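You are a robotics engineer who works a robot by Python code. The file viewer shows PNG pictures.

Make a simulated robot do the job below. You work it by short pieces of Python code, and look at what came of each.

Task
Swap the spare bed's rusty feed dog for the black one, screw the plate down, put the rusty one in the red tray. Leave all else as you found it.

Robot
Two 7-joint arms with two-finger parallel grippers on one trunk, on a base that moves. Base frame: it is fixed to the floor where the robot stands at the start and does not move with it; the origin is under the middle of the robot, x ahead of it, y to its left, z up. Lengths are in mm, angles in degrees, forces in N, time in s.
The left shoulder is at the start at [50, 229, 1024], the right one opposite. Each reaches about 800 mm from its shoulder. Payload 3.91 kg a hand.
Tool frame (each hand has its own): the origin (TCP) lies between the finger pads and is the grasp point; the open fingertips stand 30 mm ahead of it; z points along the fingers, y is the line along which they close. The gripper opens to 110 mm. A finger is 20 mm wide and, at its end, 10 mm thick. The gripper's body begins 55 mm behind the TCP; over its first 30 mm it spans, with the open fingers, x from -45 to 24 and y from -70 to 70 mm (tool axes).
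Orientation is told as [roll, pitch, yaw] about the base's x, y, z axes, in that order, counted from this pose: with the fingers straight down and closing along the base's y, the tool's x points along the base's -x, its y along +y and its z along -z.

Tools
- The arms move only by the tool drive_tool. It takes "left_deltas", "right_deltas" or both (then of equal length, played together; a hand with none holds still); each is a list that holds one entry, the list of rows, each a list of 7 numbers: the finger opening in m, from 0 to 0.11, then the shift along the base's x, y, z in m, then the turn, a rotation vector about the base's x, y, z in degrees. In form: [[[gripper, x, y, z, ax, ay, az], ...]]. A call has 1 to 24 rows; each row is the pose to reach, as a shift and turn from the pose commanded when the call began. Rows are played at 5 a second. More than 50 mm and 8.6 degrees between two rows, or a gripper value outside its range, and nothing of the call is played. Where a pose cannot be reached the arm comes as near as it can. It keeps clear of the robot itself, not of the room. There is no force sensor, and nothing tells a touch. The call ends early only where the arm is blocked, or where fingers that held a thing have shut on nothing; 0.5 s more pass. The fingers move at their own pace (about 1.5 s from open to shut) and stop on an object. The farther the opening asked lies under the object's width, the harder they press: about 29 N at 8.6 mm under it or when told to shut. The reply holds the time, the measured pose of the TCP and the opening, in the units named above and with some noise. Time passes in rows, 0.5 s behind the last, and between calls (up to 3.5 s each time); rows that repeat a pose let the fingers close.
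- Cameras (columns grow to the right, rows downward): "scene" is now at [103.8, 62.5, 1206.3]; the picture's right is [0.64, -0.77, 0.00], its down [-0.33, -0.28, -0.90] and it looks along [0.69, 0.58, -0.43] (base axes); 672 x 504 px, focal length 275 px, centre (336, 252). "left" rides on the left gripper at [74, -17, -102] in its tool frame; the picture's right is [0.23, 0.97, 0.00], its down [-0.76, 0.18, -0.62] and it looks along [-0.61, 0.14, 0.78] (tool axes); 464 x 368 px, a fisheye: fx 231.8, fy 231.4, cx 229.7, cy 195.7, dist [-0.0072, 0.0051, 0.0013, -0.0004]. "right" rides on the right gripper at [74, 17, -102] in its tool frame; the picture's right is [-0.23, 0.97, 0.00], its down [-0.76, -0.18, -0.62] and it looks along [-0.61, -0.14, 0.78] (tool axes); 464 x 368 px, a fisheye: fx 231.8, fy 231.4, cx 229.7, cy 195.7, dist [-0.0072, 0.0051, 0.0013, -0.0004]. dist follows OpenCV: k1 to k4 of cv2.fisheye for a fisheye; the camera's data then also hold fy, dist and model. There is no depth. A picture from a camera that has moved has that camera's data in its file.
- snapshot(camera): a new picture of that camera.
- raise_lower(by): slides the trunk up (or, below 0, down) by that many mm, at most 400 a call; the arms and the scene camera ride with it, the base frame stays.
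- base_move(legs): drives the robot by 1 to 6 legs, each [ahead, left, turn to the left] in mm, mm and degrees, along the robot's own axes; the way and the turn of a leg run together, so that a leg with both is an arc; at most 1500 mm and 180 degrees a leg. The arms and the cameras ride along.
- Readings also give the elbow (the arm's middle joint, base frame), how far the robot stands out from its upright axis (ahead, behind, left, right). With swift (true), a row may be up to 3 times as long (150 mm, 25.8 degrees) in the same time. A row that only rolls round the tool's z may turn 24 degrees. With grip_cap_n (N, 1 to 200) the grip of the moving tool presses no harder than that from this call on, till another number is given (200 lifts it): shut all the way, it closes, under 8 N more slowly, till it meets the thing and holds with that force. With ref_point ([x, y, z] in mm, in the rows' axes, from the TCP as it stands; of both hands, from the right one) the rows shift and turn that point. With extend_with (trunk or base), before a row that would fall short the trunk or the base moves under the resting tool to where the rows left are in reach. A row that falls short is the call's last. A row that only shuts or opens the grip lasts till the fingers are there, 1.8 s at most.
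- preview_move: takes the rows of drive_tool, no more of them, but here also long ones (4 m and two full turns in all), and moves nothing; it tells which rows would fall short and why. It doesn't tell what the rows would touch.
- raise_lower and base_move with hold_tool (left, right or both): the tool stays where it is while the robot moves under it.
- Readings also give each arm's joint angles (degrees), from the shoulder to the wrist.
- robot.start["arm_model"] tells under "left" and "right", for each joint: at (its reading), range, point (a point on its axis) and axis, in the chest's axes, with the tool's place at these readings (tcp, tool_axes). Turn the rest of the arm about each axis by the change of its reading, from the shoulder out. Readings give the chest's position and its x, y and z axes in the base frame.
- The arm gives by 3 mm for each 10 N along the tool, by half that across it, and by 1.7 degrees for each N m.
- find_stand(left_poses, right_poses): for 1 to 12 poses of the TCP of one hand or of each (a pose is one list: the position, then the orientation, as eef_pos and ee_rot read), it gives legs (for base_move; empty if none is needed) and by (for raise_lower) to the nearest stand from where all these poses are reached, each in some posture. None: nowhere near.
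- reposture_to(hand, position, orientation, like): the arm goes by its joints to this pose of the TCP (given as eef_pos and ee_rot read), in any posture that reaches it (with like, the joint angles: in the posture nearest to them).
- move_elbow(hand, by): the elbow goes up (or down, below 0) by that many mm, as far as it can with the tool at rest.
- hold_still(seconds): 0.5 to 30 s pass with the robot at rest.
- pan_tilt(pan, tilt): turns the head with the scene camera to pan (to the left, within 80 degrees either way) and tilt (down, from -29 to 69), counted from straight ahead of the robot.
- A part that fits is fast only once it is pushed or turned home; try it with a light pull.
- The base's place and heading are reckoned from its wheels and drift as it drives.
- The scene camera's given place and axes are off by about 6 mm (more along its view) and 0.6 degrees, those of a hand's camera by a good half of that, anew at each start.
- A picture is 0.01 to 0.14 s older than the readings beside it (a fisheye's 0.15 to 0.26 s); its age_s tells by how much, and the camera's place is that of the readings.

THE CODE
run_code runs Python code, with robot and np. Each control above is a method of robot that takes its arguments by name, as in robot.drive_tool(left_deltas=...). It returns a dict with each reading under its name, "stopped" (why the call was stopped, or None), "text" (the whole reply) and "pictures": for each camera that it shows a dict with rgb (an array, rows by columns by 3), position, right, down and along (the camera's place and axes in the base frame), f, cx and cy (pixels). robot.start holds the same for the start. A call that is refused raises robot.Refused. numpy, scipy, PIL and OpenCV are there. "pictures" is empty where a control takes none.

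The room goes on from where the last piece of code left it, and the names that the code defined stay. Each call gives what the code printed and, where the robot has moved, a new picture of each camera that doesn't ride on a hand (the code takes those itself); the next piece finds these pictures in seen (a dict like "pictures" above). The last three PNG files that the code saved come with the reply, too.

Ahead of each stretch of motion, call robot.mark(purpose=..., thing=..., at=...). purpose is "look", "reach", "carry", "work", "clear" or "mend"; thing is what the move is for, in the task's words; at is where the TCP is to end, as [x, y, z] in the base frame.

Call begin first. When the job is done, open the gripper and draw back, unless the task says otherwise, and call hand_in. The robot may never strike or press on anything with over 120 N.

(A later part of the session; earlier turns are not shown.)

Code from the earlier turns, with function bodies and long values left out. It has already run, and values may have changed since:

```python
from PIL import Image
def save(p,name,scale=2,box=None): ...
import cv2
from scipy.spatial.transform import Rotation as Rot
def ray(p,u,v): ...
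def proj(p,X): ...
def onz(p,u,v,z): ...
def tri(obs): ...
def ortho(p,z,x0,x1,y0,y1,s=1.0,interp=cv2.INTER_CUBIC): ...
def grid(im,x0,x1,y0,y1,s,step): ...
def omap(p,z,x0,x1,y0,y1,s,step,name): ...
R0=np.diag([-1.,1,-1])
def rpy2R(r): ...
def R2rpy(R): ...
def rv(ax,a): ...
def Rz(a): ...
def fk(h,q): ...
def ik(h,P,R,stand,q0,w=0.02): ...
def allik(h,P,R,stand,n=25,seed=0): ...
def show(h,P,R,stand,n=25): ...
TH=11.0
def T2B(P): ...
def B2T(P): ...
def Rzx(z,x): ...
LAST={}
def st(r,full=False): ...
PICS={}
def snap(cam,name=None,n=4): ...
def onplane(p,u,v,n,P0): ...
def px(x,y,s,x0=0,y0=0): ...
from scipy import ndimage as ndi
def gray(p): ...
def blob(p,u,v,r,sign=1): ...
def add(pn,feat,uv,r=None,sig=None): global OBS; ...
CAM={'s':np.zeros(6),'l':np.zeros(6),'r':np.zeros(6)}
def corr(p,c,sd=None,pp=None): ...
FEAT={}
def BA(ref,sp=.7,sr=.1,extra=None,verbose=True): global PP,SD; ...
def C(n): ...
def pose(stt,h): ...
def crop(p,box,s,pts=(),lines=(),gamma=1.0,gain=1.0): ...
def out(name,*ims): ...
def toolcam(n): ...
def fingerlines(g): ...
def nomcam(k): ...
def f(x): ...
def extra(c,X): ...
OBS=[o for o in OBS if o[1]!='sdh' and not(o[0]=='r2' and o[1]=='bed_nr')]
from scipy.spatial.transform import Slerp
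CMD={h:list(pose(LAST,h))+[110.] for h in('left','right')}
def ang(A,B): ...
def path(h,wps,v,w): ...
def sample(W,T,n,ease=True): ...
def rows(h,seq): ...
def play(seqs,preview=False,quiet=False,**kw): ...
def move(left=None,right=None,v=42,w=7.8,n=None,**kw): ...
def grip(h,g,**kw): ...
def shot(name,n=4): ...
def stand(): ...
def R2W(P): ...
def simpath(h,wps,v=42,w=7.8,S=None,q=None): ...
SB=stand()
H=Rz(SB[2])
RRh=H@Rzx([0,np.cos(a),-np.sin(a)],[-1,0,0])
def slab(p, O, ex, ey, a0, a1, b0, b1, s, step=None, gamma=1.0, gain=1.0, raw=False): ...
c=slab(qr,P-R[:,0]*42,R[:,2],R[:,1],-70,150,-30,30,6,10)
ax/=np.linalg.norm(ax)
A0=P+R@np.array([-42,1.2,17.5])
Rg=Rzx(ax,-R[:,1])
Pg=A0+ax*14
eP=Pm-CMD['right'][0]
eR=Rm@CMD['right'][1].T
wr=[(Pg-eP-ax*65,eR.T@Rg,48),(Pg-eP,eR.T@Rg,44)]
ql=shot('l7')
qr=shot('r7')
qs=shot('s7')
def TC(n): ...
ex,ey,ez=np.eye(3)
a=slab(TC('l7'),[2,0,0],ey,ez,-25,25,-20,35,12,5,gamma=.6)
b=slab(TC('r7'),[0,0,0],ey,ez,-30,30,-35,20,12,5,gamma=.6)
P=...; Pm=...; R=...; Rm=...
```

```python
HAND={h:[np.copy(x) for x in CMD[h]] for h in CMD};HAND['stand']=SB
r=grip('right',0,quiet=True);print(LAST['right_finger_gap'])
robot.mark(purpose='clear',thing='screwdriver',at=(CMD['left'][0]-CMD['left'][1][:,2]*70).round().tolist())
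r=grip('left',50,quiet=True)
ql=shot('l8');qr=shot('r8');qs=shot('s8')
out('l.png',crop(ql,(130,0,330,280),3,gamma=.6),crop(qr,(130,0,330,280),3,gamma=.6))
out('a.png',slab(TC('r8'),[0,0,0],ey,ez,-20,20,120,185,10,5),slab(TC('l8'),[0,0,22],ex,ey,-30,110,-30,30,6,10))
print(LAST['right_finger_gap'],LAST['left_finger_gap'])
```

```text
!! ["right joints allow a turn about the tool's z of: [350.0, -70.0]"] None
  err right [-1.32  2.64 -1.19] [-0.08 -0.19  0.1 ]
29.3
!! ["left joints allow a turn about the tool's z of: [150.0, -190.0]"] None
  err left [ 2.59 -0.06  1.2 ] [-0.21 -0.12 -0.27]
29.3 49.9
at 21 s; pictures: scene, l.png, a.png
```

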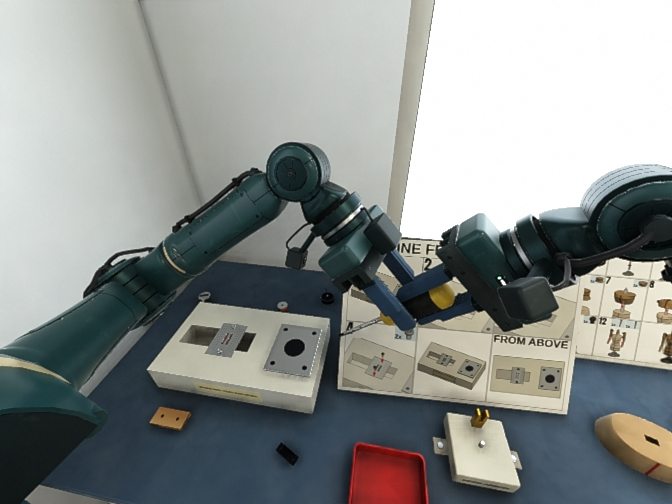

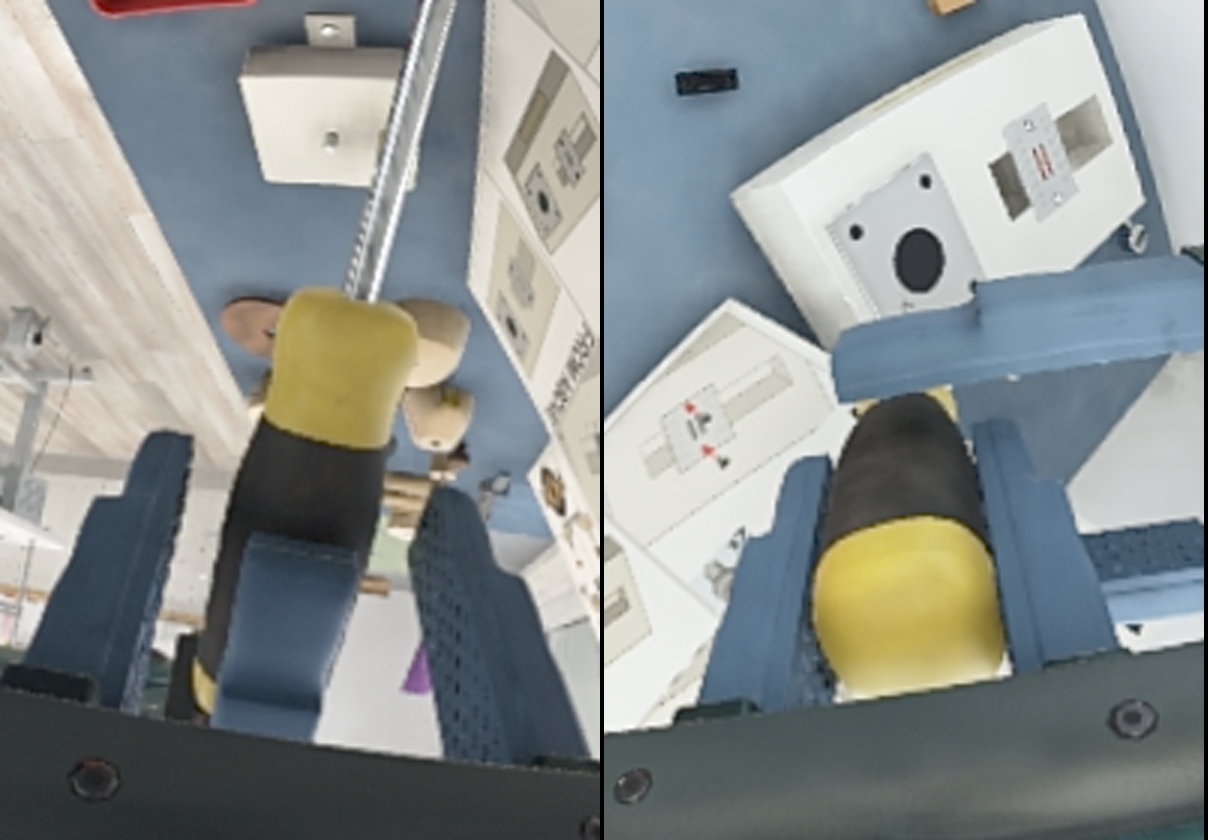

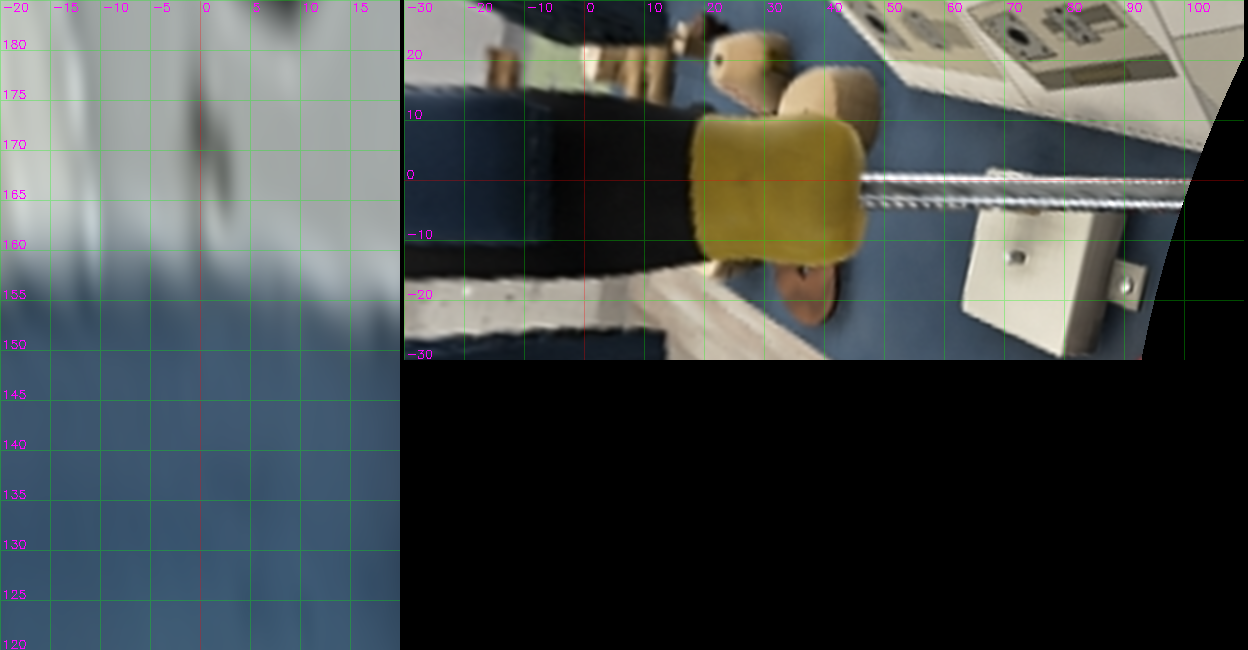

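```python
def W2R(P): s=stand();return Rz(-s[2])@(np.array(P,float)-[s[0],s[1],0])
q=C('l6')
L=[[R2W([x,y,z]) for z in np.arange(700,1000,20)] for x,y in[(100,0),(100,130)]]+[[R2W([x,y,778]) for y in np.arange(-200,201,20)] for x in(50,100,150)]
out('l.png',crop(q,(0,0,230,368),3,lines=L,gamma=.7))
q=C('s3')
print('table left edge',[B2T(onz(q,*px(*uv,2),778)) for uv in[(421,519),(300,650),(175,795)]],'front',B2T(onz(q,*px(95,974,2),778)))
q=corr(PICS['s0'],CAM['s'],SD['A']);q2=corr(PICS['l0'],CAM['l'],SD['A']);q3=corr(PICS['s2'],CAM['s'],SD['A'])
X=tri([(q,196,288),(q2,406,155),(q3,57,183)]);print('sill',B2T(X[0]),X[1],'recess',B2T(onz(q,168,284,X[0][2])),B2T(onz(q,150,279,X[0][2])))
X=tri([(q,425.5,187),(C('s3'),*px(694,472,2))]);print('board',B2T(X[0]),X[1])
X=tri([(q,320,226),(C('s3'),*px(433,517,2))]);print('room corner',B2T(X[0]),X[1])
U=T2B([1,0,0]);V=T2B([0,1,0])
out('m.png',slab(C('r6'),[0,0,795],-V,U,-550,50,480,900,2,50))
```

```text
table left edge [array([1100.13,  655.08,  778.  ]), array([826.36, 656.48, 778.  ]), array([648.47, 648.91, 778.  ])] front [521.57 587.3  778.  ]
sill [486.59 652.75 800.8 ] [4.0, 7.9, 10.5] recess [467.72 743.31 800.8 ] [459.48 812.52 800.8 ]
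board [ 898.73  185.62 1037.7 ] [0.6, 0.6]
room corner [1118.9   655.85  769.5 ] [7.8, 7.8]
at 21 s; pictures: l.png, m.png
```

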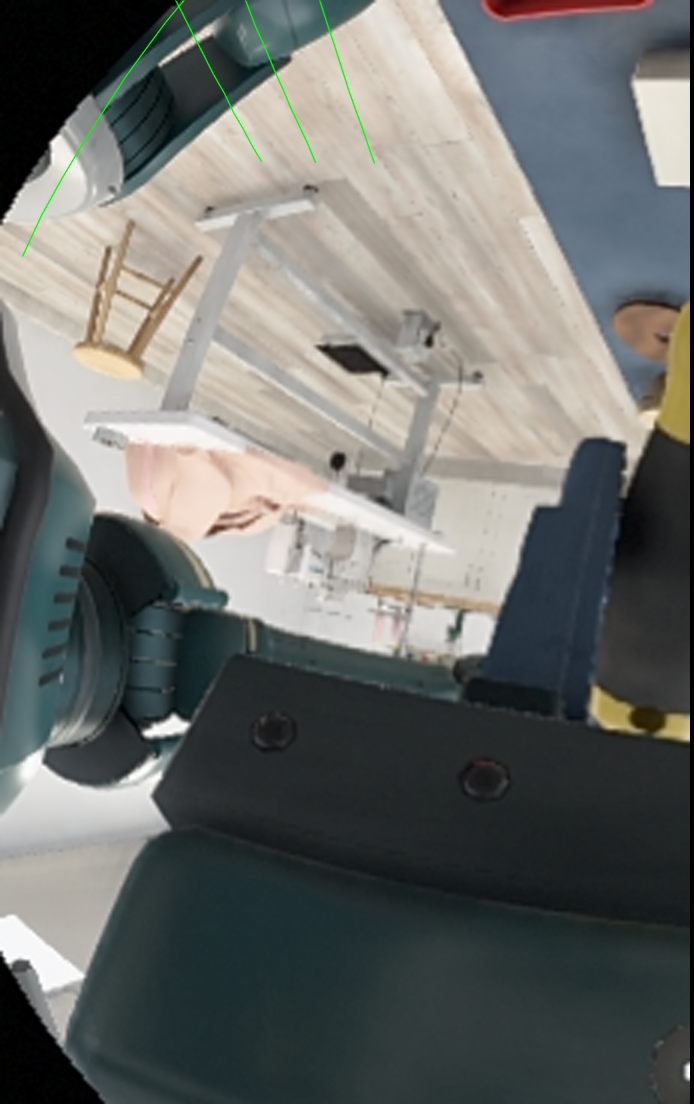

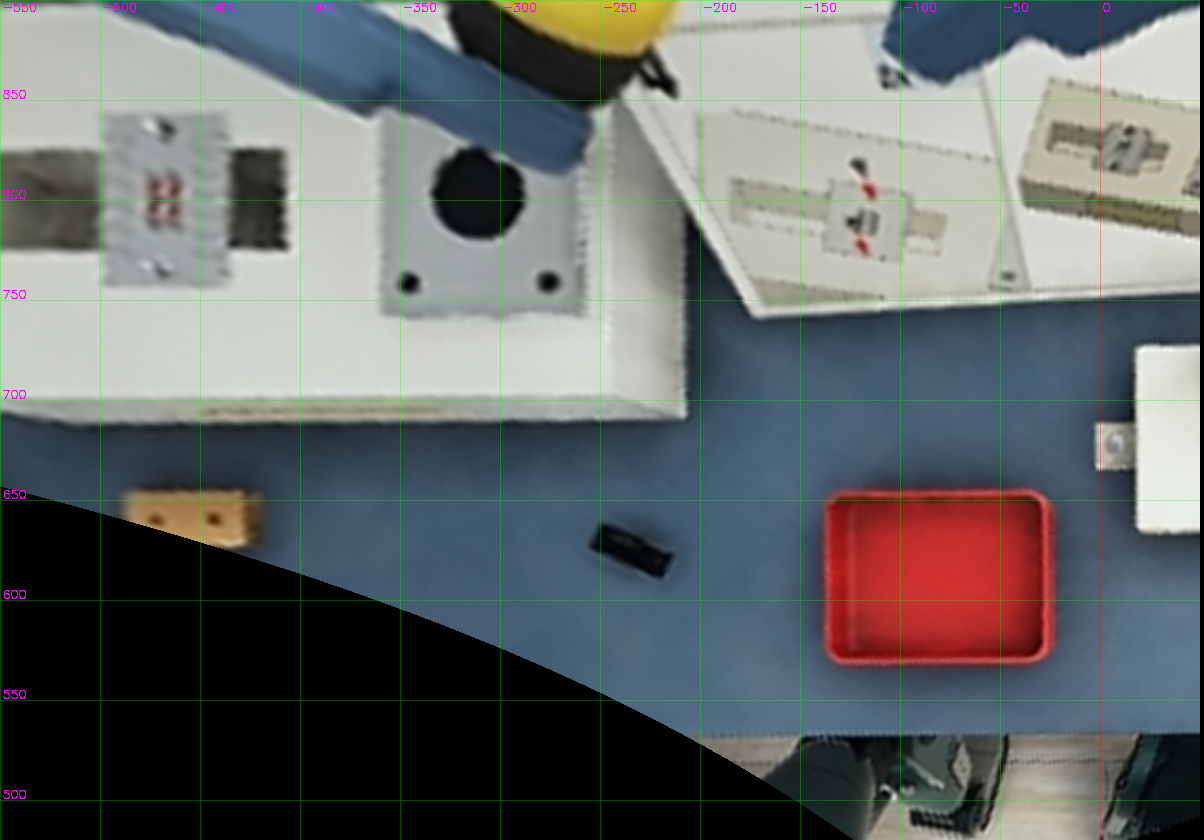

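```python
g=T2B([360,115,0]);S2=(g[0],g[1],TH+27,1150.);print(S2)
Z3=np.array([0,0,1.])
def Robs(pitch=30,yaw=0): return Rz(TH+yaw)@Rzx([np.cos(np.radians(pitch)),0,-np.sin(np.radians(pitch))],[0,1,0])
def Rdown(yawT): return Rz(TH+yawT)@R0
def showT(h,PT,R,S,n=40):
    o=allik(h,T2B(PT),R,S,n);o=[x for x in o if (x[0][5]<0)==(h=='left')];print(h,PT,len(o))
    for q,el,m in o[::max(1,len(o)//5)]: print('   ',q.round(0),'elT',B2T(el).round(0),'m',round(m))
showT('left',[770,355,882],Robs(30),S2)
showT('left',[770,355,882],Robs(30,-25),S2)
showT('left',[660,350,950],Robs(35,-10),S2)
showT('left',[780,415,865],Rdown(0),S2)
showT('left',[640,465,820],Rdown(0),S2)
showT('left',[624,241,810],Rdown(65),S2)
showT('right',[811,415,1013],Rdown(90),S2)
showT('right',[640,479,975],Rdown(90),S2)
```

```text
(np.float64(331.4427515728564), np.float64(181.5783644320375), 38.0, 1150.0)
left [770, 355, 882] 15
    [  5.   4. -28. 118.   3. -60. -86.] elT [337. 372. 843.] m 26
    [  -4.  -23.  -11.  118.    2.  -62. -119.] elT [356. 230. 865.] m 0
    [ 30.  29. -58. 117.   2. -59. -45.] elT [370. 530. 913.] m 27
    [ 51.  36. -82. 117.   1. -58. -21.] elT [409. 583. 986.] m 27
    [ 61.  36. -93. 117.   1. -58. -12.] elT [ 428.  594. 1021.] m 27
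left [770, 355, 882] 16
    [   8.    0.  -14.  112.   36.  -69. -124.] elT [357. 367. 845.] m 23
    [  16.   20.  -30.  112.   42.  -56. -105.] elT [343. 471. 871.] m 32
    [ 34.  37. -56. 112.  40. -39. -80.] elT [358. 567. 944.] m 32
    [ 68.  43. -97. 112.  19. -25. -35.] elT [ 406.  619. 1058.] m 32
    [  95.   34. -131.  112.  -19.  -25.   23.] elT [ 464.  606. 1159.] m 16
    [ 106.   23. -147.  112.  -35.  -32.   52.] elT [ 503.  569. 1213.] m 0
left [660, 350, 950] 17
    [  -2.    3.  -18.  144.   17.  -87. -100.] elT [302. 356. 840.] m 0
    [ 15.  35. -38. 144.  21. -75. -65.] elT [300. 528. 901.] m 0
    [ 31.  46. -54. 144.  21. -68. -48.] elT [316. 589. 963.] m 0
    [ 56.  53. -80. 144.  18. -62. -30.] elT [ 344.  629. 1040.] m 0
    [ 61.  54. -86. 144.  17. -61. -26.] elT [ 350.  633. 1055.] m 0
    [ 117.   34. -143.  144.    1.  -54.   26.] elT [ 444.  597. 1254.] m 0
left [780, 415, 865] 8
    [  45.    4.  -35.   80.   29. -115.   10.] elT [503. 455. 944.] m 0
    [  45.    4.  -35.   80.   29. -115.   10.] elT [503. 455. 944.] m 0
    [  49.    8.  -42.   80.   38. -112.   15.] elT [503. 478. 958.] m 3
    [  55.   13.  -53.   80.   50. -106.   22.] elT [503. 509. 984.] m 9
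    [  60.   17.  -62.   80.   58. -101.   26.] elT [ 505.  528. 1008.] m 14
    [ 66.  19. -71.  80.  66. -96.  28.] elT [ 508.  542. 1034.] m 19
    [ 70.  20. -77.  80.  71. -92.  30.] elT [ 511.  549. 1053.] m 23
    [ 103.   12. -130.   80.  113.  -58.   29.] elT [ 546.  523. 1209.] m 17
left [640, 465, 820] 9
    [  25.   25.  -30.  109.   37. -115.   12.] elT [365. 511. 898.] m 0
    [  26.   27.  -33.  109.   39. -114.   14.] elT [364. 521. 905.] m 1
    [  30.   32.  -40.  109.   46. -109.   19.] elT [363. 547. 925.] m 6
    [  33.   34.  -43.  109.   48. -107.   21.] elT [364. 557. 935.] m 8
    [  34.   36.  -46.  109.   50. -105.   23.] elT [364. 565. 943.] m 10
    [ 45.  42. -61. 109.  59. -96.  29.] elT [371. 597. 988.] m 19
    [ 56.  45. -74. 109.  65. -89.  33.] elT [ 380.  615. 1024.] m 26
    [ 66.  47. -86. 109.  70. -82.  36.] elT [ 390.  625. 1057.] m 33
    [ 111.   27. -147.  109.   97.  -41.   42.] elT [ 479.  581. 1236.] m 0
left [624, 241, 810] 5
    [  30.    9.  -64.  113.   35. -115.  114.] elT [433. 444. 888.] m 0
    [  30.    9.  -64.  113.   35. -115.  114.] elT [433. 444. 888.] m 0
    [ 53.  15. -85. 113.  55. -98. 131.] elT [490. 508. 968.] m 17
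    [ 56.  15. -88. 113.  57. -96. 133.] elT [496. 512. 979.] m 19
    [  73.   14. -104.  113.   68.  -80.  141.] elT [ 536.  523. 1058.] m 31
right [811, 415, 1013] 2
    [ 109.  -10. -119.   49.  -54.   80.  168.] elT [ 734.  127. 1241.] m 4
    [ 116.  -14. -134.   49.  -36.   75.  162.] elT [ 711.  139. 1266.] m 9
right [640, 479, 975] 8
    [  87.  -23.  -83.   54.  -97.   95. -166.] elT [ 692.  184. 1139.] m 0
    [  87.  -23.  -83.   54.  -97.   95. -166.] elT [ 692.  184. 1140.] m 0
    [  88.  -23.  -83.   54.  -96.   95. -166.] elT [ 692.  184. 1141.] m 0
    [  90.  -23.  -86.   54.  -93.   93. -166.] elT [ 693.  183. 1149.] m 0
    [  95.  -23.  -94.   54.  -83.   88. -166.] elT [ 692.  183. 1172.] m 0
    [  96.  -23.  -95.   54.  -82.   87. -166.] elT [ 692.  183. 1175.] m 0
    [  97.  -23.  -97.   54.  -79.   86. -166.] elT [ 691.  183. 1182.] m 0
    [  98.  -23.  -98.   54.  -78.   86. -167.] elT [ 691.  183. 1184.] m 0
at 21 s; pictures: none, as the robot has not moved
```

```python
g=T2B([345,125,0]);S2=(g[0],g[1],TH+33,1150.);print(S2)
def obspose(S,yaw,pitch=30,back=74,lat=20,h=82):
    R=Robs(pitch,yaw);d=Rz(TH+yaw)@ex;cam=np.array(S,float)-back*d+lat*R[:,0]+h*Z3
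    return cam-R@nomcam('l')['position'],R
for yaw in(10,25,40):
  for u in(749,811):
    P,R=obspose(T2B([u,415,841]),yaw);showT('left',B2T(P).round(0),R,S2,24)
showT('left',[780,415,865],Rdown(0),S2)
showT('left',[624,241,810],Rdown(65),S2)
showT('left',[610,100,830],Rdown(0),S2)
showT('right',[811,415,1013],Rdown(0),S2)
showT('right',[640,479,975],Rdown(0),S2)
```

```text
(np.float64(314.810253867376), np.float64(188.53250133586596), 44.0, 1150.0)
left [781. 366. 887.] 11
    [ 10.  -8. -33. 107. -11. -60. -80.] elT [348. 336. 852.] m 15
    [ 16.   0. -40. 107.  -9. -62. -68.] elT [351. 389. 856.] m 23
    [   2.  -23.  -22.  107.  -13.  -57. -100.] elT [354. 252. 868.] m 0
    [ 36.  17. -64. 107.  -3. -65. -38.] elT [380. 506. 912.] m 37
    [ 60.  22. -90. 107.   3. -65. -12.] elT [ 424.  565. 1004.] m 37
    [ 100.    6. -133.  107.   11.  -60.   35.] elT [ 510.  527. 1188.] m 14
left [843. 366. 887.] 11
    [ 16. -18. -26.  92. -13. -55. -86.] elT [402. 309. 875.] m 5
    [ 15. -20. -25.  92. -14. -54. -88.] elT [402. 300. 876.] m 3
    [ 14. -23. -22.  92. -14. -54. -92.] elT [403. 283. 880.] m 0
    [ 42.   9. -63.  92.  -1. -60. -40.] elT [425. 486. 927.] m 32
    [ 64.  14. -90.  92.   7. -59. -14.] elT [ 462.  541. 1016.] m 37
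    [  98.    1. -131.   92.   16.  -51.   31.] elT [ 526.  505. 1178.] m 16
left [793. 376. 887.] 11
    [  8. -18. -31. 101. -33. -60. -70.] elT [368. 285. 864.] m 5
    [  5. -23. -27. 101. -34. -57. -75.] elT [369. 259. 871.] m 0
    [  5. -23. -27. 101. -34. -57. -75.] elT [369. 259. 871.] m 0
    [ 39.  10. -67. 101. -12. -77. -26.] elT [411. 485. 916.] m 33
    [ 56.  14. -84. 101.  -2. -80.  -9.] elT [443. 530. 979.] m 35
    [  94.    3. -127.  101.   22.  -72.   33.] elT [ 522.  514. 1162.] m 20
left [855. 376. 887.] 11
    [ 18. -23. -27.  85. -34. -56. -66.] elT [421. 293. 888.] m 0
    [ 18. -23. -27.  85. -34. -56. -66.] elT [421. 293. 888.] m 0
    [ 18. -23. -27.  85. -34. -56. -66.] elT [421. 293. 888.] m 0
    [ 44.   2. -65.  85. -10. -71. -27.] elT [453. 461. 934.] m 25
    [ 60.   6. -84.  85.   1. -72. -10.] elT [479. 503. 994.] m 29
    [  93.   -3. -126.   85.   26.  -63.   28.] elT [ 539.  486. 1156.] m 20
left [801. 388. 887.] 7
    [ 21. -11. -43.  93. -39. -76. -41.] elT [402. 347. 873.] m 12
    [ 11. -23. -31.  93. -50. -65. -52.] elT [393. 274. 877.] m 0
    [ 36.   1. -61.  93. -23. -86. -24.] elT [429. 437. 905.] m 24
    [ 43.   4. -70.  93. -16. -89. -16.] elT [443. 466. 929.] m 26
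    [ 53.   7. -81.  93.  -6. -91.  -5.] elT [463. 495. 967.] m 24
    [ 65.   7. -94.  93.   5. -91.   7.] elT [ 487.  514. 1018.] m 24
    [  94.   -3. -126.   93.   33.  -80.   37.] elT [ 540.  483. 1160.] m 20
left [863. 388. 887.] 8
    [ 26. -23. -33.  75. -46. -65. -43.] elT [448. 309. 904.] m 0
    [ 29. -19. -38.  75. -41. -69. -39.] elT [451. 332. 904.] m 4
    [ 32. -16. -43.  75. -37. -72. -35.] elT [455. 354. 907.] m 7
    [ 38. -10. -53.  75. -28. -76. -27.] elT [464. 392. 919.] m 13
    [ 48.  -4. -67.  75. -15. -81. -16.] elT [481. 438. 951.] m 19
    [ 57.  -2. -80.  75.  -4. -82.  -6.] elT [497. 464. 986.] m 21
    [ 66.  -1. -91.  75.   6. -82.   3.] elT [ 512.  478. 1023.] m 22
    [  88.   -7. -121.   75.   33.  -74.   26.] elT [ 549.  463. 1131.] m 16
left [780, 415, 865] 13
    [  43.  -20.  -15.   67.   -4. -114.  -10.] elT [501. 368. 953.] m 1
    [  43.  -23.  -11.   67.  -10. -113.  -13.] elT [504. 353. 955.] m 0
    [  43.  -23.  -11.   67.  -10. -113.  -13.] elT [504. 353. 955.] m 0
    [  50.   -7.  -36.   67.   25. -111.    6.] elT [494. 437. 965.] m 4
    [  59.    2.  -56.   67.   47. -103.   17.] elT [493. 487. 999.] m 12
    [ 67.   6. -70.  67.  62. -96.  22.] elT [ 496.  513. 1034.] m 19
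    [  99.    1. -126.   67.  115.  -62.   23.] elT [ 526.  504. 1189.] m 21
left [624, 241, 810] 7
    [  31.    0.  -65.  105.   31. -115.  108.] elT [411. 422. 889.] m 0
    [  31.    0.  -65.  105.   31. -115.  108.] elT [411. 422. 889.] m 0
    [  31.    0.  -65.  105.   31. -115.  108.] elT [411. 422. 889.] m 0
    [  35.    2.  -69.  105.   37. -112.  112.] elT [422. 440. 901.] m 3
    [  42.    4.  -75.  105.   44. -108.  118.] elT [438. 464. 923.] m 7
    [  52.    6.  -84.  105.   53. -100.  125.] elT [460. 490. 959.] m 15
    [ 55.   7. -87. 105.  56. -97. 127.] elT [468. 497. 974.] m 18
left [610, 100, 830] 7
    [  32.  -18.  -78.   94.   31. -115.   59.] elT [458. 334. 909.] m 0
    [  32.  -18.  -78.   94.   32. -115.   59.] elT [458. 334. 909.] m 0
    [  32.  -18.  -78.   94.   32. -115.   59.] elT [458. 334. 909.] m 0
    [  32.  -18.  -78.   94.   32. -115.   59.] elT [458. 334. 909.] m 0
    [  48.  -16.  -88.   94.   49. -105.   71.] elT [501. 372. 954.] m 7
    [  55.  -16.  -93.   94.   57. -100.   76.] elT [520. 384. 981.] m 7
    [ 56. -17. -94.  94.  58. -98.  76.] elT [523. 386. 987.] m 6
right [811, 415, 1013] 12
    [  76.   -1.  -50.   61. -125.  115.  -98.] elT [ 754.  144. 1087.] m 0
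    [  76.   -1.  -50.   61. -125.  115.  -98.] elT [ 754.  144. 1087.] m 0
    [ 89.   5. -77.  61. -97. 101. -93.] elT [ 778.  121. 1151.] m 14
    [101.   6. -99.  61. -77.  89. -93.] elT [ 774.  117. 1206.] m 26
    [ 107.    4. -110.   61.  -66.   83.  -95.] elT [ 765.  119. 1232.] m 27
    [ 113.    1. -122.   61.  -54.   77.  -99.] elT [ 749.  126. 1261.] m 24
right [640, 479, 975] 12
    [  67.  -19.  -55.   66. -131.  115.  -79.] elT [ 677.  204. 1050.] m 0
    [  67.  -19.  -55.   66. -131.  115.  -79.] elT [ 677.  204. 1050.] m 0
    [ 88. -11. -85.  66. -94.  95. -71.] elT [ 720.  190. 1143.] m 12
    [ 97. -11. -96.  66. -81.  86. -71.] elT [ 719.  189. 1183.] m 12
    [ 110.  -15. -114.   66.  -59.   73.  -76.] elT [ 695.  193. 1241.] m 8
    [ 117.  -18. -125.   66.  -45.   67.  -81.] elT [ 670.  199. 1270.] m 5
at 21 s; pictures: none, as the robot has not moved
```

```python
Pr,Rr,_=CMD['right'];Pl,Rl,_=CMD['left']
RRc=H@R0;PRc=R2W([460,-130,1130])
RLc=H@Rz(-12)@Rzx([1,0,-.85],[0,1,0]);PLc=R2W([430,30,975])
def mix(A,B,t): return Slerp([0,1],Rot.from_matrix([A,B]))(t).as_matrix()
wr=[(Pr+Rl[:,2]*25,mix(Rr,RRc,.1)),(R2W([410,-70,1085]),mix(Rr,RRc,.6)),(PRc,RRc)]
wl=[(Pl-Rl[:,2]*35,mix(Rl,RLc,.1),50,22),(R2W([400,95,1060]),mix(Rl,RLc,.55),30),(PLc,RLc,14)]
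simpath('left',wl);move(left=wl,right=wr,preview=True)
robot.mark(purpose='carry',thing='screwdriver',at=PRc.round().tolist())
r=move(left=wl,right=wr)
print(W2R(LAST['left_elbow']),W2R(LAST['right_elbow']),LAST['stands out'])
qr=shot('r9');ql=shot('l9');qs=shot('s9')
out('l.png',crop(ql,(0,0,464,300),1.6),crop(qr,(0,0,464,300),1.6))
```

```text
left 0 [ 60.  42. -39. 120.  99. -84. -20.] e0.0 elT [ 695.  472. 1049.]
left 3 [ 65.  44. -44. 129.  81. -88. -20.] e0.0 elT [ 697.  479. 1067.]
left 6 [ 64.  35. -65. 134.  42. -93. -15.] e0.0 elT [ 712.  429. 1047.]
left 8 [ 64.  27. -78. 129.  22. -96. -14.] e0.0 elT [ 715.  388. 1031.]
every row is in reach
left [726.5, 185.8, 974.5] [49.7, 0.0, -106.5] gap 15.3 q [64, 27, -78, 129, 22, -96, -14] elbT [ 718.  389. 1030.]
right [744.0, 25.0, 1128.8] [0.0, 0.1, -4.3] gap 29.3 q [110, 32, -86, 92, -72, 104, -118] elbT [ 524. -314. 1243.]
t 23.4 base [296.3, 189.8, -4.4] chest [295.7, 190.3, 1150.5]
!! ["left joints allow a turn about the tool's z of: [240.0, -170.0]", "right joints allow a turn about the tool's z of: [310.0, -50.0]"] None
  err left [ 0.57 -0.72 -0.5 ] [-0.02 -0.06 -0.11]
  err right [ 0.39  0.31 -1.2 ] [0.01 0.1  0.09]
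[ 308.53  352.64 1029.8 ] [ 308.18 -376.13 1243.  ] [506.0, 295.0, 413.0, 440.0]
at 23 s; pictures: scene, l.png
```

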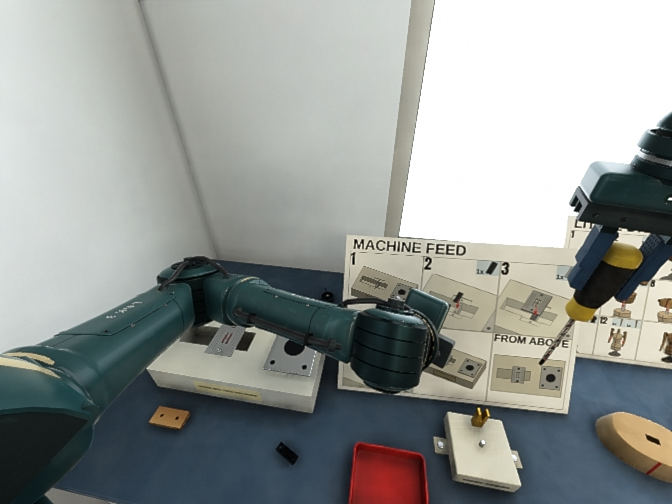

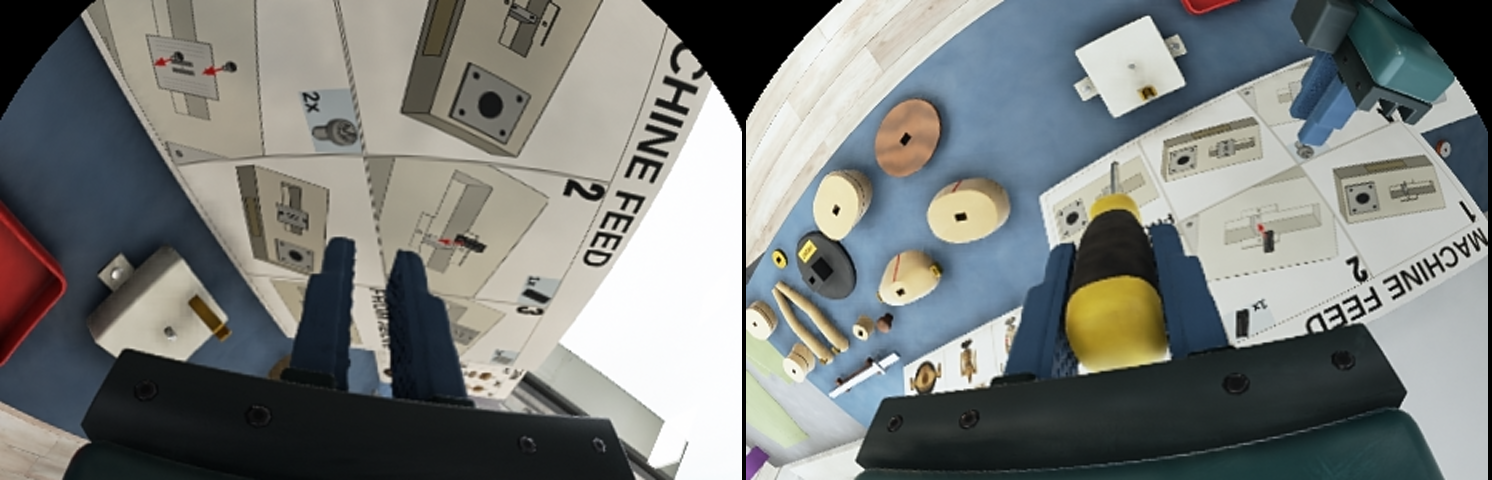

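```python
b0=T2B([742,176,790]);b1=T2B([890,186,1040]);b2=T2B([760,-250,790])
e1=(b2-b0)/np.linalg.norm(b2-b0);e2=(b1-b0)-e1*((b1-b0)@e1);e2/=np.linalg.norm(e2)
out('m.png',slab(ql,b0,e1,e2,-10,300,0,290,4.5,gamma=.8,gain=1.2))
```

```text
at 23 s; pictures: m.png
```

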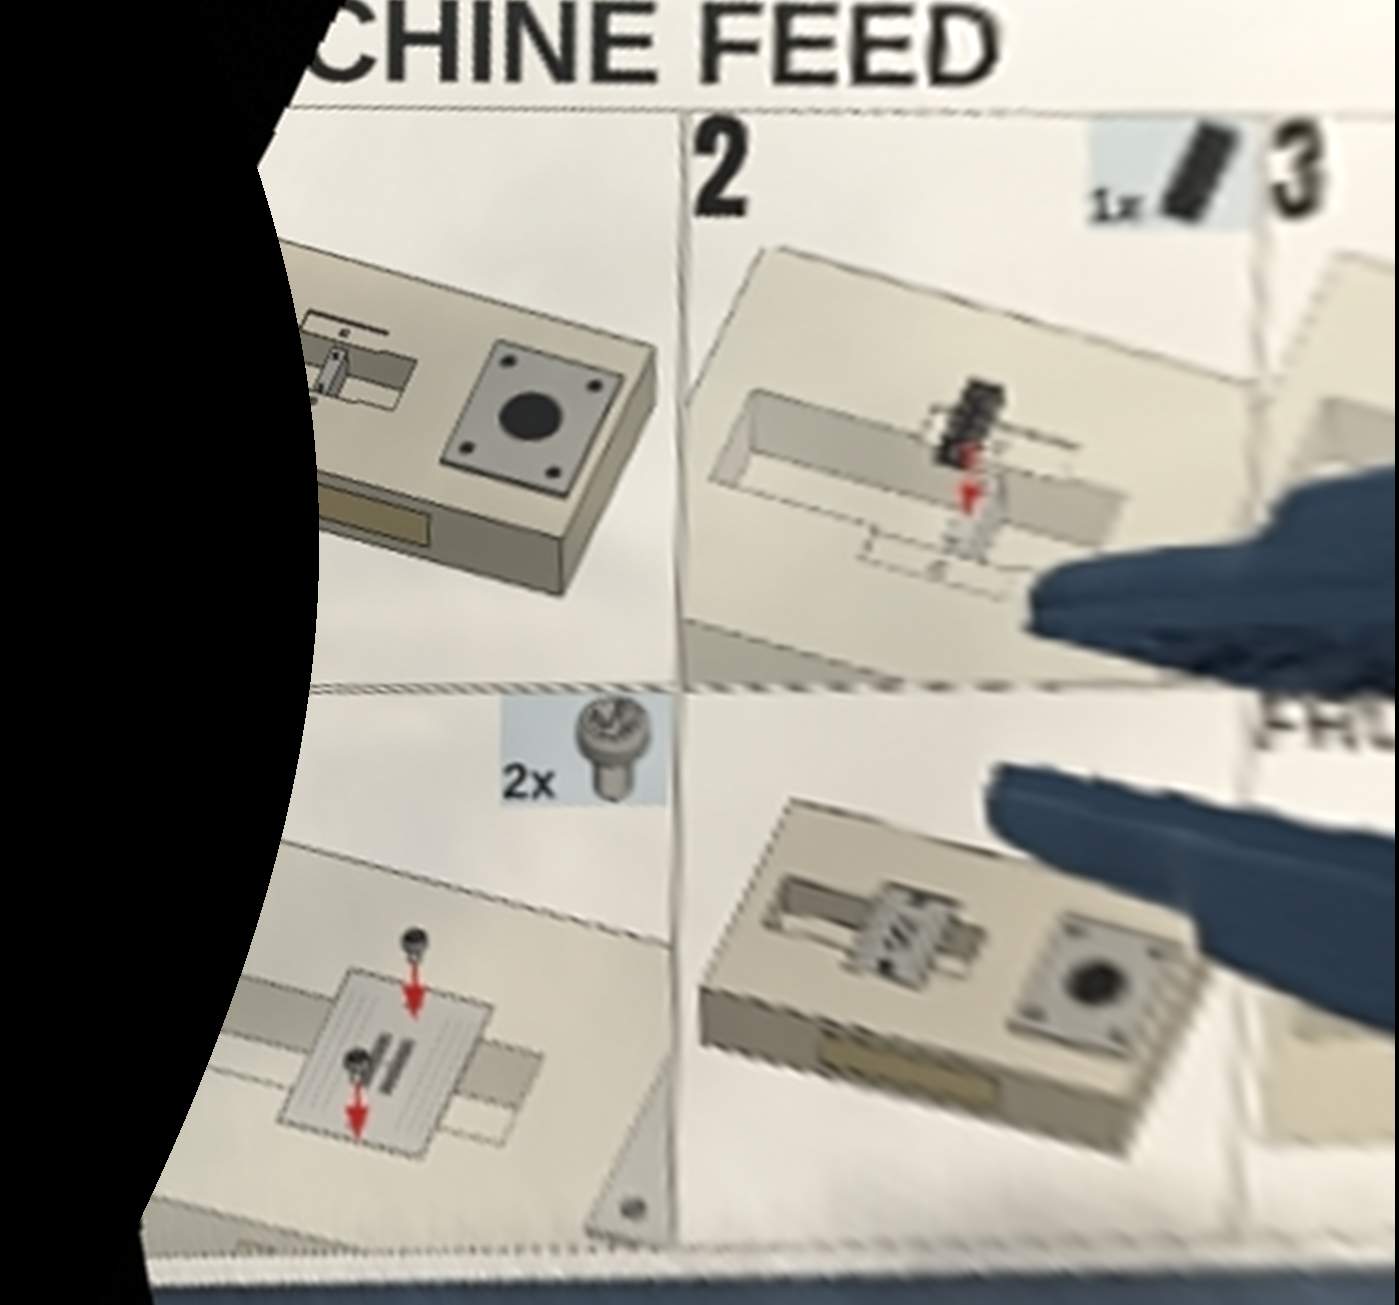

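```python
robot.mark(purpose='carry',thing='screwdriver',at=T2B([807,255,1130]).round().tolist())
r=robot.move_elbow(hand='left',by=-70);st(r)
g=T2B([350,114,0]);b=np.array(LAST['robot x, y, heading']);d=Rz(-b[2])@(g-[b[0],b[1],0]);print(d,TH+33-b[2])
S_old=(294.6,190.3,-4.39,1150.5)
r=robot.base_move(legs=[[float(d[0]),float(d[1]),0],[0,0,float(TH+33-b[2])]]);st(r)
r=robot.pan_tilt(pan=5,tilt=42);st(r,True)
CUR='C'
for h in CMD: CMD[h][:2]=pose(LAST,h)
qr=shot('r10');ql=shot('l10');qs=shot('s10')
out('l.png',crop(ql,(0,0,464,300),1.6),crop(qr,(0,0,464,300),1.6))
```

```text
left [727.6, 186.3, 975.0] [49.5, 0.1, -106.7] gap 15.3 q [48, 22, -63, 129, 13, -100, -29] elbT [679. 372. 959.]
right [743.9, 25.3, 1128.5] [0.0, 0.0, -4.3] gap 29.3 q [109, 32, -86, 92, -73, 104, -118] elbT [ 522. -313. 1245.]
t 24.6 base [296.3, 189.8, -4.4] chest [295.5, 190.0, 1151.4]
[26.29 -9.12  0.  ] 48.4
left [610.2, 499.3, 974.6] [49.5, -0.2, -58.2] gap 15.3 q [48, 22, -63, 129, 13, -100, -29] elbT [401. 537. 960.]
right [739.6, 403.8, 1129.5] [0.0, 0.2, 44.0] gap 29.3 q [109, 32, -86, 92, -73, 104, -118] elbT [ 811.  -33. 1244.]
t 27.5 base [320.1, 177.2, 44.0] chest [319.4, 178.6, 1152.1]
time: 28.7
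left_eef_pos: [610.7, 498.9, 974.7]
left_ee_rot: [49.5, -0.2, -58.2]
left_finger_gap: 15.3
left_joint angles: [48.0, 21.8, -62.9, 129.2, 13.0, -100.3, -29.3]
left_elbow: [292.7, 607.8, 963.1]
right_eef_pos: [741.6, 403.6, 1129.1]
right_ee_rot: [0.0, 0.1, 44.0]
right_finger_gap: 29.3
right_joint angles: [109.4, 32.4, -86.0, 91.9, -72.6, 103.5, -117.8]
right_elbow: [802.1, 121.4, 1247.5]
trunk travel left (down, up): [-372.0, 131.0]
robot x, y, heading: [320.1, 177.2, 44.0]
stands out: [505.0, 295.0, 394.0, 441.0]
chest position: [319.5, 178.5, 1152.1]
chest axes: [[0.7207, 0.6932, -0.0001], [-0.6932, 0.7207, 0.0], [0.0001, 0.0, 1.0]]
head pan, tilt: [5.0, 42.0]
at 29 s; pictures: scene, l.png
```

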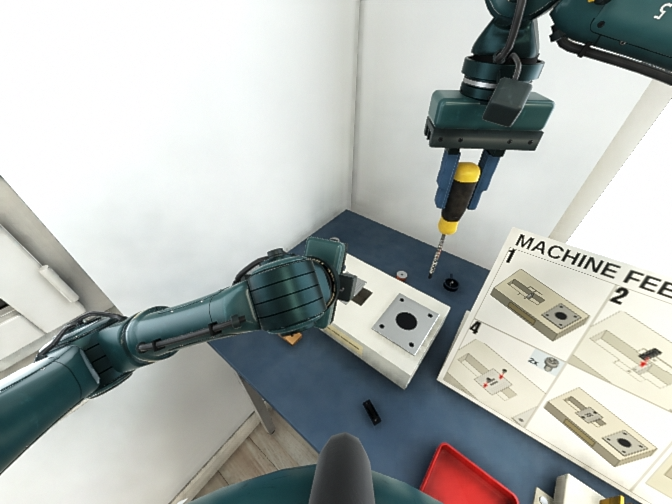

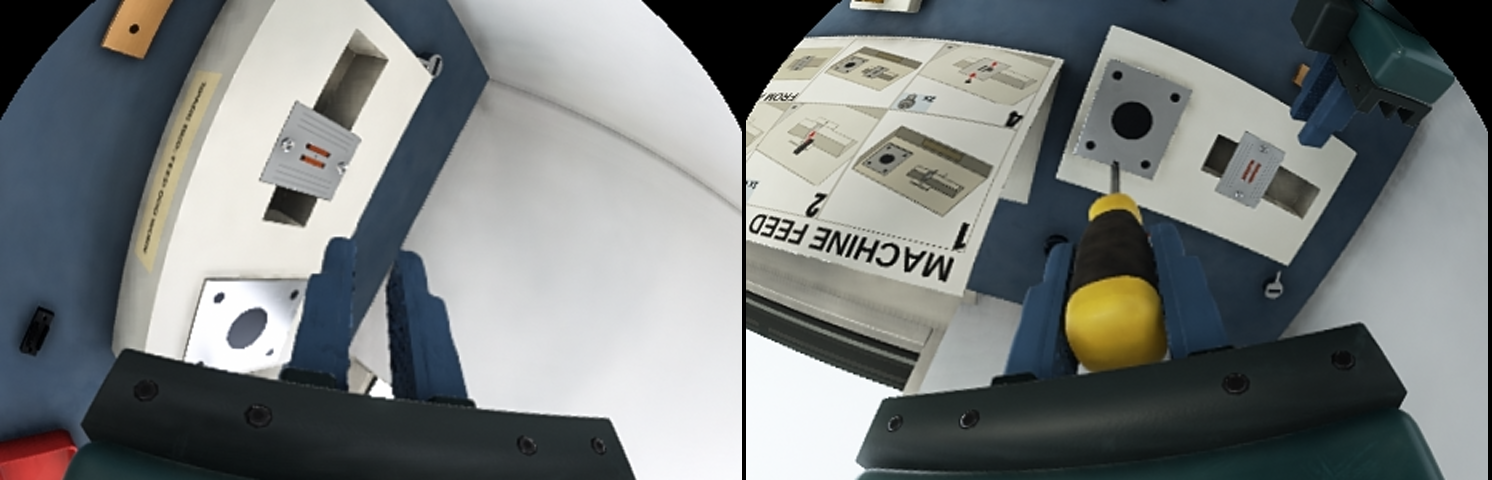

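```python
RAD=dict(bnl=4,bfl=4,bnr=4,bfr=4,disc=20,h1=2.5,h2=2.5)
def auto(n,fs,sd=None):
    q=C(n)
    for f in fs:
        X=FEAT[f];uv=proj(q,X)[0];r=RAD[f]*q['f']/np.linalg.norm(X-q['position'])*1.15+1.2
        u1=blob(PICS[n],*uv,r+1.5);add(n,f,u1,r);print(n,f,np.array(OBS[-1][2:4])-uv)
auto('l10',['bnl','bfl','disc','h2']);auto('r10',['bnl','bfl','bnr','bfr','disc']);auto('s10',['bnl','bfl','bnr','bfr','disc'])
auto('r6',['bnl','bnr','h1','h2']);auto('r7',['bnl','bnr','bfl','disc'])
add('l10','dog',px(37,331,1.6));add('s10','dog',(371.5,412));add('r6','dog',px(1013-746,49,1.6))
add('l10','teeth',px(315,156,1.6));add('r10','teeth',px(1251-746,172,1.6))
BA('C',sp=1.2,sr=.15,extra=extra)
def tmap(q,z,u0,u1,v0,v1,s,step=10,**k): return slab(q,[0,0,z],-V,U,-v1,-v0,u0,u1,s,step,**k)
out('m.png',tmap(C('l10'),838,730,830,370,460,7),tmap(C('r10'),838,730,830,370,460,7))
P,R,_=CMD['right']
out('a.png',slab(TC('r10'),[0,0,0],ey,-ez,-15,15,-185,-120,10,5),slab(TC('r9'),[0,0,0],ey,-ez,-15,15,-185,-120,10,5),slab(C('s10'),P,-R[:,1],-R[:,2],-15,15,-185,-120,10,5,gamma=.6))
```

```text
l10 bnl [1.93 1.66]
l10 bfl [0.82 1.64]
l10 disc [1.27 0.75]
l10 h2 [3.44 3.23]
r10 bnl [-3.34  1.45]
r10 bfl [-3.61  1.08]
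r10 bnr [-3.2   1.35]
r10 bfr [-3.44  1.07]
r10 disc [-3.62  1.38]
s10 bnl [2.11 0.59]
s10 bfl [2.29 0.7 ]
s10 bnr [2.17 0.83]
s10 bfr [2.59 1.05]
s10 disc [2.47 0.83]
r6 bnl [0.91 0.04]
r6 bnr [1.06 0.15]
r6 h1 [ 0.36 -0.  ]
r6 h2 [ 0.59 -0.01]
r7 bnl [0.92 0.55]
r7 bnr [1.05 0.57]
r7 bfl [0.69 0.48]
r7 disc [0.61 0.68]
rms 0.3214253955245181
s [10.03 -0.67 15.15  0.01 -0.08 -0.02] +- [1.61 1.51 1.34 0.14 0.15 0.13]
l [-0.9  -3.61  4.36  0.03 -0.19  0.09] +- [0.5  0.55 0.47 0.2  0.16 0.12]
r [-2.21  1.41  2.12 -0.01  0.45 -0.09] +- [0.53 0.44 0.48 0.15 0.17 0.11]
{'A': array([ 3.2 ,  0.18, -0.77]), 'B': array([ 1.05,  0.56, -0.54])}
bed_fr [816.72 374.55 838.78] +- [1.51 1.42 1.6 ] T [873.18 211.83 838.78]
bed_nr [642.43 341.52 840.82] +- [1.39 1.42 1.61] T [695.79 212.67 840.82]
bfl [752.11 449.2  843.07] +- [1.19 1.11 1.19] T [824.   297.43 843.07]
bfr [763.58 388.52 842.98] +- [1.27 1.16 1.26] T [823.68 235.69 842.98]
bnl [673.8  434.25 842.96] +- [1.11 1.05 1.11] T [744.28 297.71 842.96]
bnr [685.35 373.55 842.95] +- [1.14 1.1  1.12] T [744.04 235.92 842.95]
bob [855.02 521.74 790.7 ] +- [1.55 1.39 2.04] T [938.86 349.   790.7 ]
disc [718.58 411.41 842.33] +- [1.17 1.1  1.18] T [783.88 266.74 842.33]
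dog [570.23 354.45 781.38] +- [1.2  1.2  1.33] T [627.39 239.14 781.38]
h1 [542.69 591.07 787.97] +- [1.28 1.38 1.6 ] T [645.5  476.66 787.97]
h2 [548.44 562.02 787.64] +- [1.18 1.15 1.51] T [645.6  447.04 787.64]
teeth [691.9  553.41 838.56] +- [1.24 1.13 1.29] T [784.78 411.23 838.56]
tr_f [724.84 504.11 838.62] +- [1.27 1.18 1.45] T [807.72 356.55 838.62]
tr_n [679.8  495.32 838.68] +- [1.23 1.15 1.36] T [761.82 356.51 838.68]
w1 [ 777.53 -191.53  813.53] +- [2.92 2.49 2.12] T [ 726.7  -336.37  813.53]
w2 [ 683.15 -361.92  826.99] +- [3.44 3.32 2.52] T [ 601.54 -485.63  826.99]
wd [ 652.87 -225.84  791.08] +- [2.92 2.54 2.31] T [ 597.78 -346.26  791.08]
l0 [ 0.36 -0.77 -0.53 -0.03  0.03 -0.03]
l1 [ 0.52  0.71 -0.31  0.03  0.01  0.03]
l10 [-0.03 -0.48  0.51 -0.06 -0.03 -0.04]
l2 [ 0.19  0.25  0.06  0.02 -0.    0.04]
r0 [-0.66  0.52  0.08  0.1   0.06  0.02]
r10 [-0.63  0.3   0.14  0.02  0.06  0.03]
r2 [ 0.26  0.24  0.8  -0.03 -0.11  0.04]
r6 [-0.17 -0.53 -0.27 -0.04  0.04 -0.05]
r7 [-0.4  -0.18 -0.15 -0.02  0.03  0.04]
s0 [-0.41 -0.68 -0.05 -0.13  0.01 -0.01]
s1 [ 0.15  0.    0.21  0.07 -0.03  0.02]
s10 [ 0.65  0.17 -0.2   0.02 -0.06 -0.01]
s2 [ 0.04  0.2   0.11  0.03 -0.   -0.01]
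s3 [ 0.13  0.21 -0.36  0.04  0.04 -0.04]
at 29 s; pictures: m.png, a.png
```

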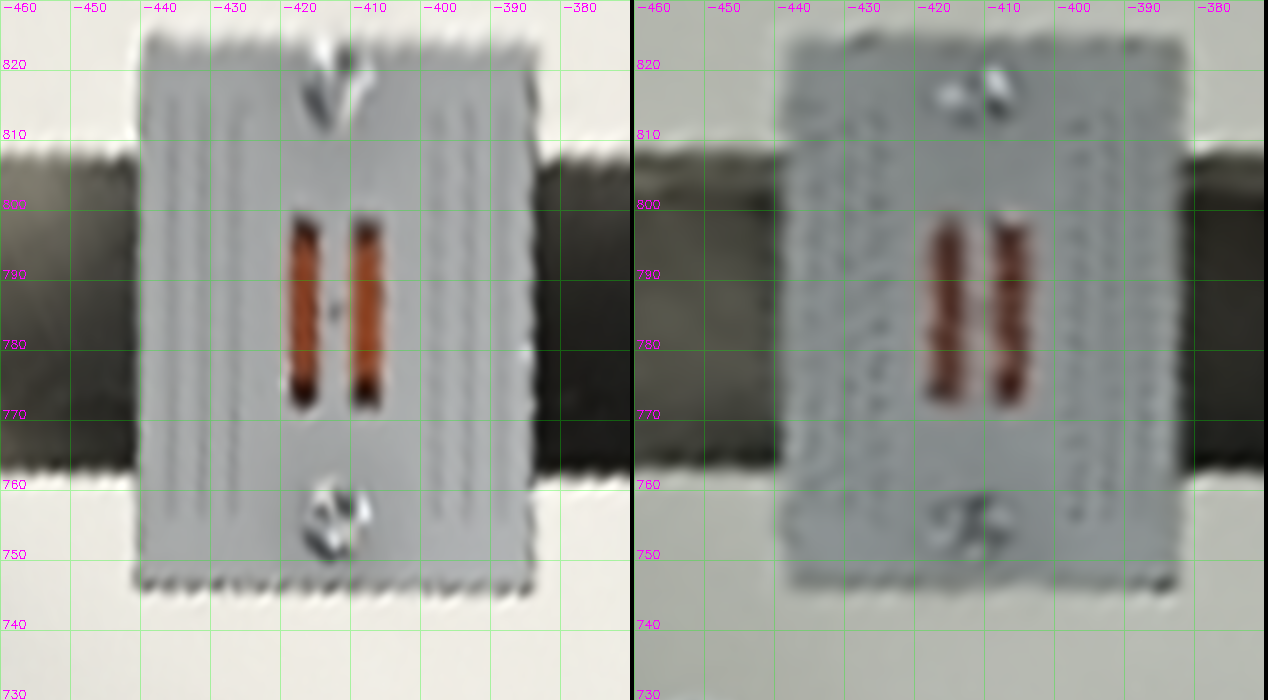

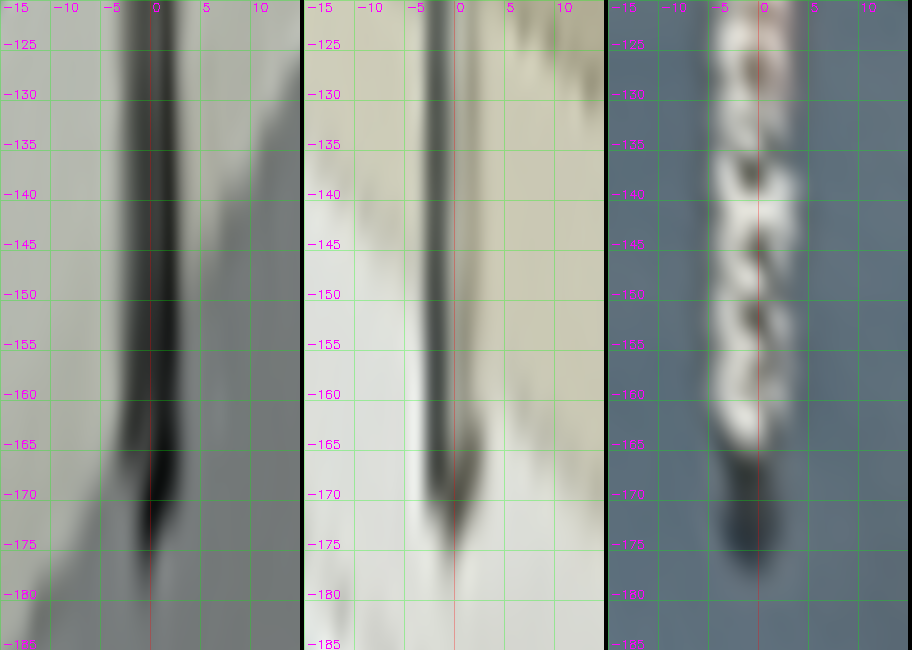

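```python
SF=T2B([816,411.5,841.5]);SN=T2B([754,411.8,841.5]);TIP=np.array([0,0,178.])
Po,Ro=obspose(SF,25,lat=6)
Pl,Rl,_=CMD['left'];print(B2T(Pl),B2T(Po))
robot.mark(purpose='carry',thing='screwdriver to the far plate screw',at=(SF+[0,0,192]).round().tolist())
r=move(right=[(SF+[0,0,178+45],Rdown(5)),(SF+[0,0,178+14],Rdown(0),None,25)],left=[(Po-Ro[:,2]*90-Ro[:,0]*10,Ro,14)])
robot.mark(purpose='look',thing='screwdriver tip and plate screw',at=Po.round().tolist())
move(left=[(Po,Ro)],v=25,preview=True)
r=move(left=[(Po,Ro)],v=25)
qr=shot('r11');ql=shot('l11');qs=shot('s11')
out('l.png',crop(ql,(0,0,464,300),1.6),crop(qr,(0,0,464,300),1.6));out('a.png',crop(ql,(60,0,260,110),7))
```

```text
[694.67 373.21 974.7 ] [865.57 359.58 887.48]
left [721.6, 465.4, 932.7] [60.0, 0.0, -54.2] gap 15.3 q [49, 5, -74, 103, -7, -88, -21] elbT [463. 473. 952.]
right [720.2, 559.7, 1033.6] [-0.3, 0.0, 10.9] gap 29.3 q [100, 4, -93, 56, -80, 94, -94] elbT [ 771.  117. 1203.]
t 30.6 base [320.1, 177.2, 44.0] chest [319.3, 178.6, 1152.1]
!! ["left joints allow a turn about the tool's z of: [220.0, -90.0]", "right joints allow a turn about the tool's z of: [270.0, -70.0]"] None
  err left [-2.28  1.17  0.22] [-0.   0.  -0.2]
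  err right [-2.29  0.06  0.1 ] [-0.29 -0.06 -0.1 ]
every row is in reach
left [781.6, 518.2, 888.1] [60.0, 0.0, -54.2] gap 15.3 q [50, 3, -72, 83, -6, -71, -21] elbT [471. 465. 958.]
right [720.7, 559.4, 1033.7] [-0.3, 0.0, 10.9] gap 29.3 q [100, 4, -93, 56, -80, 94, -94] elbT [ 772.  116. 1206.]
t 32.0 base [320.1, 177.2, 44.0] chest [319.5, 178.5, 1152.1]
!! ["left joints allow a turn about the tool's z of: [220.0, -100.0]"] None
  err left [0.55 0.06 0.62] [-0.   0.  -0.2]
  err right [-1.79 -0.24  0.2 ] [-0.29 -0.06 -0.1 ]
at 32 s; pictures: scene, l.png, a.png
```

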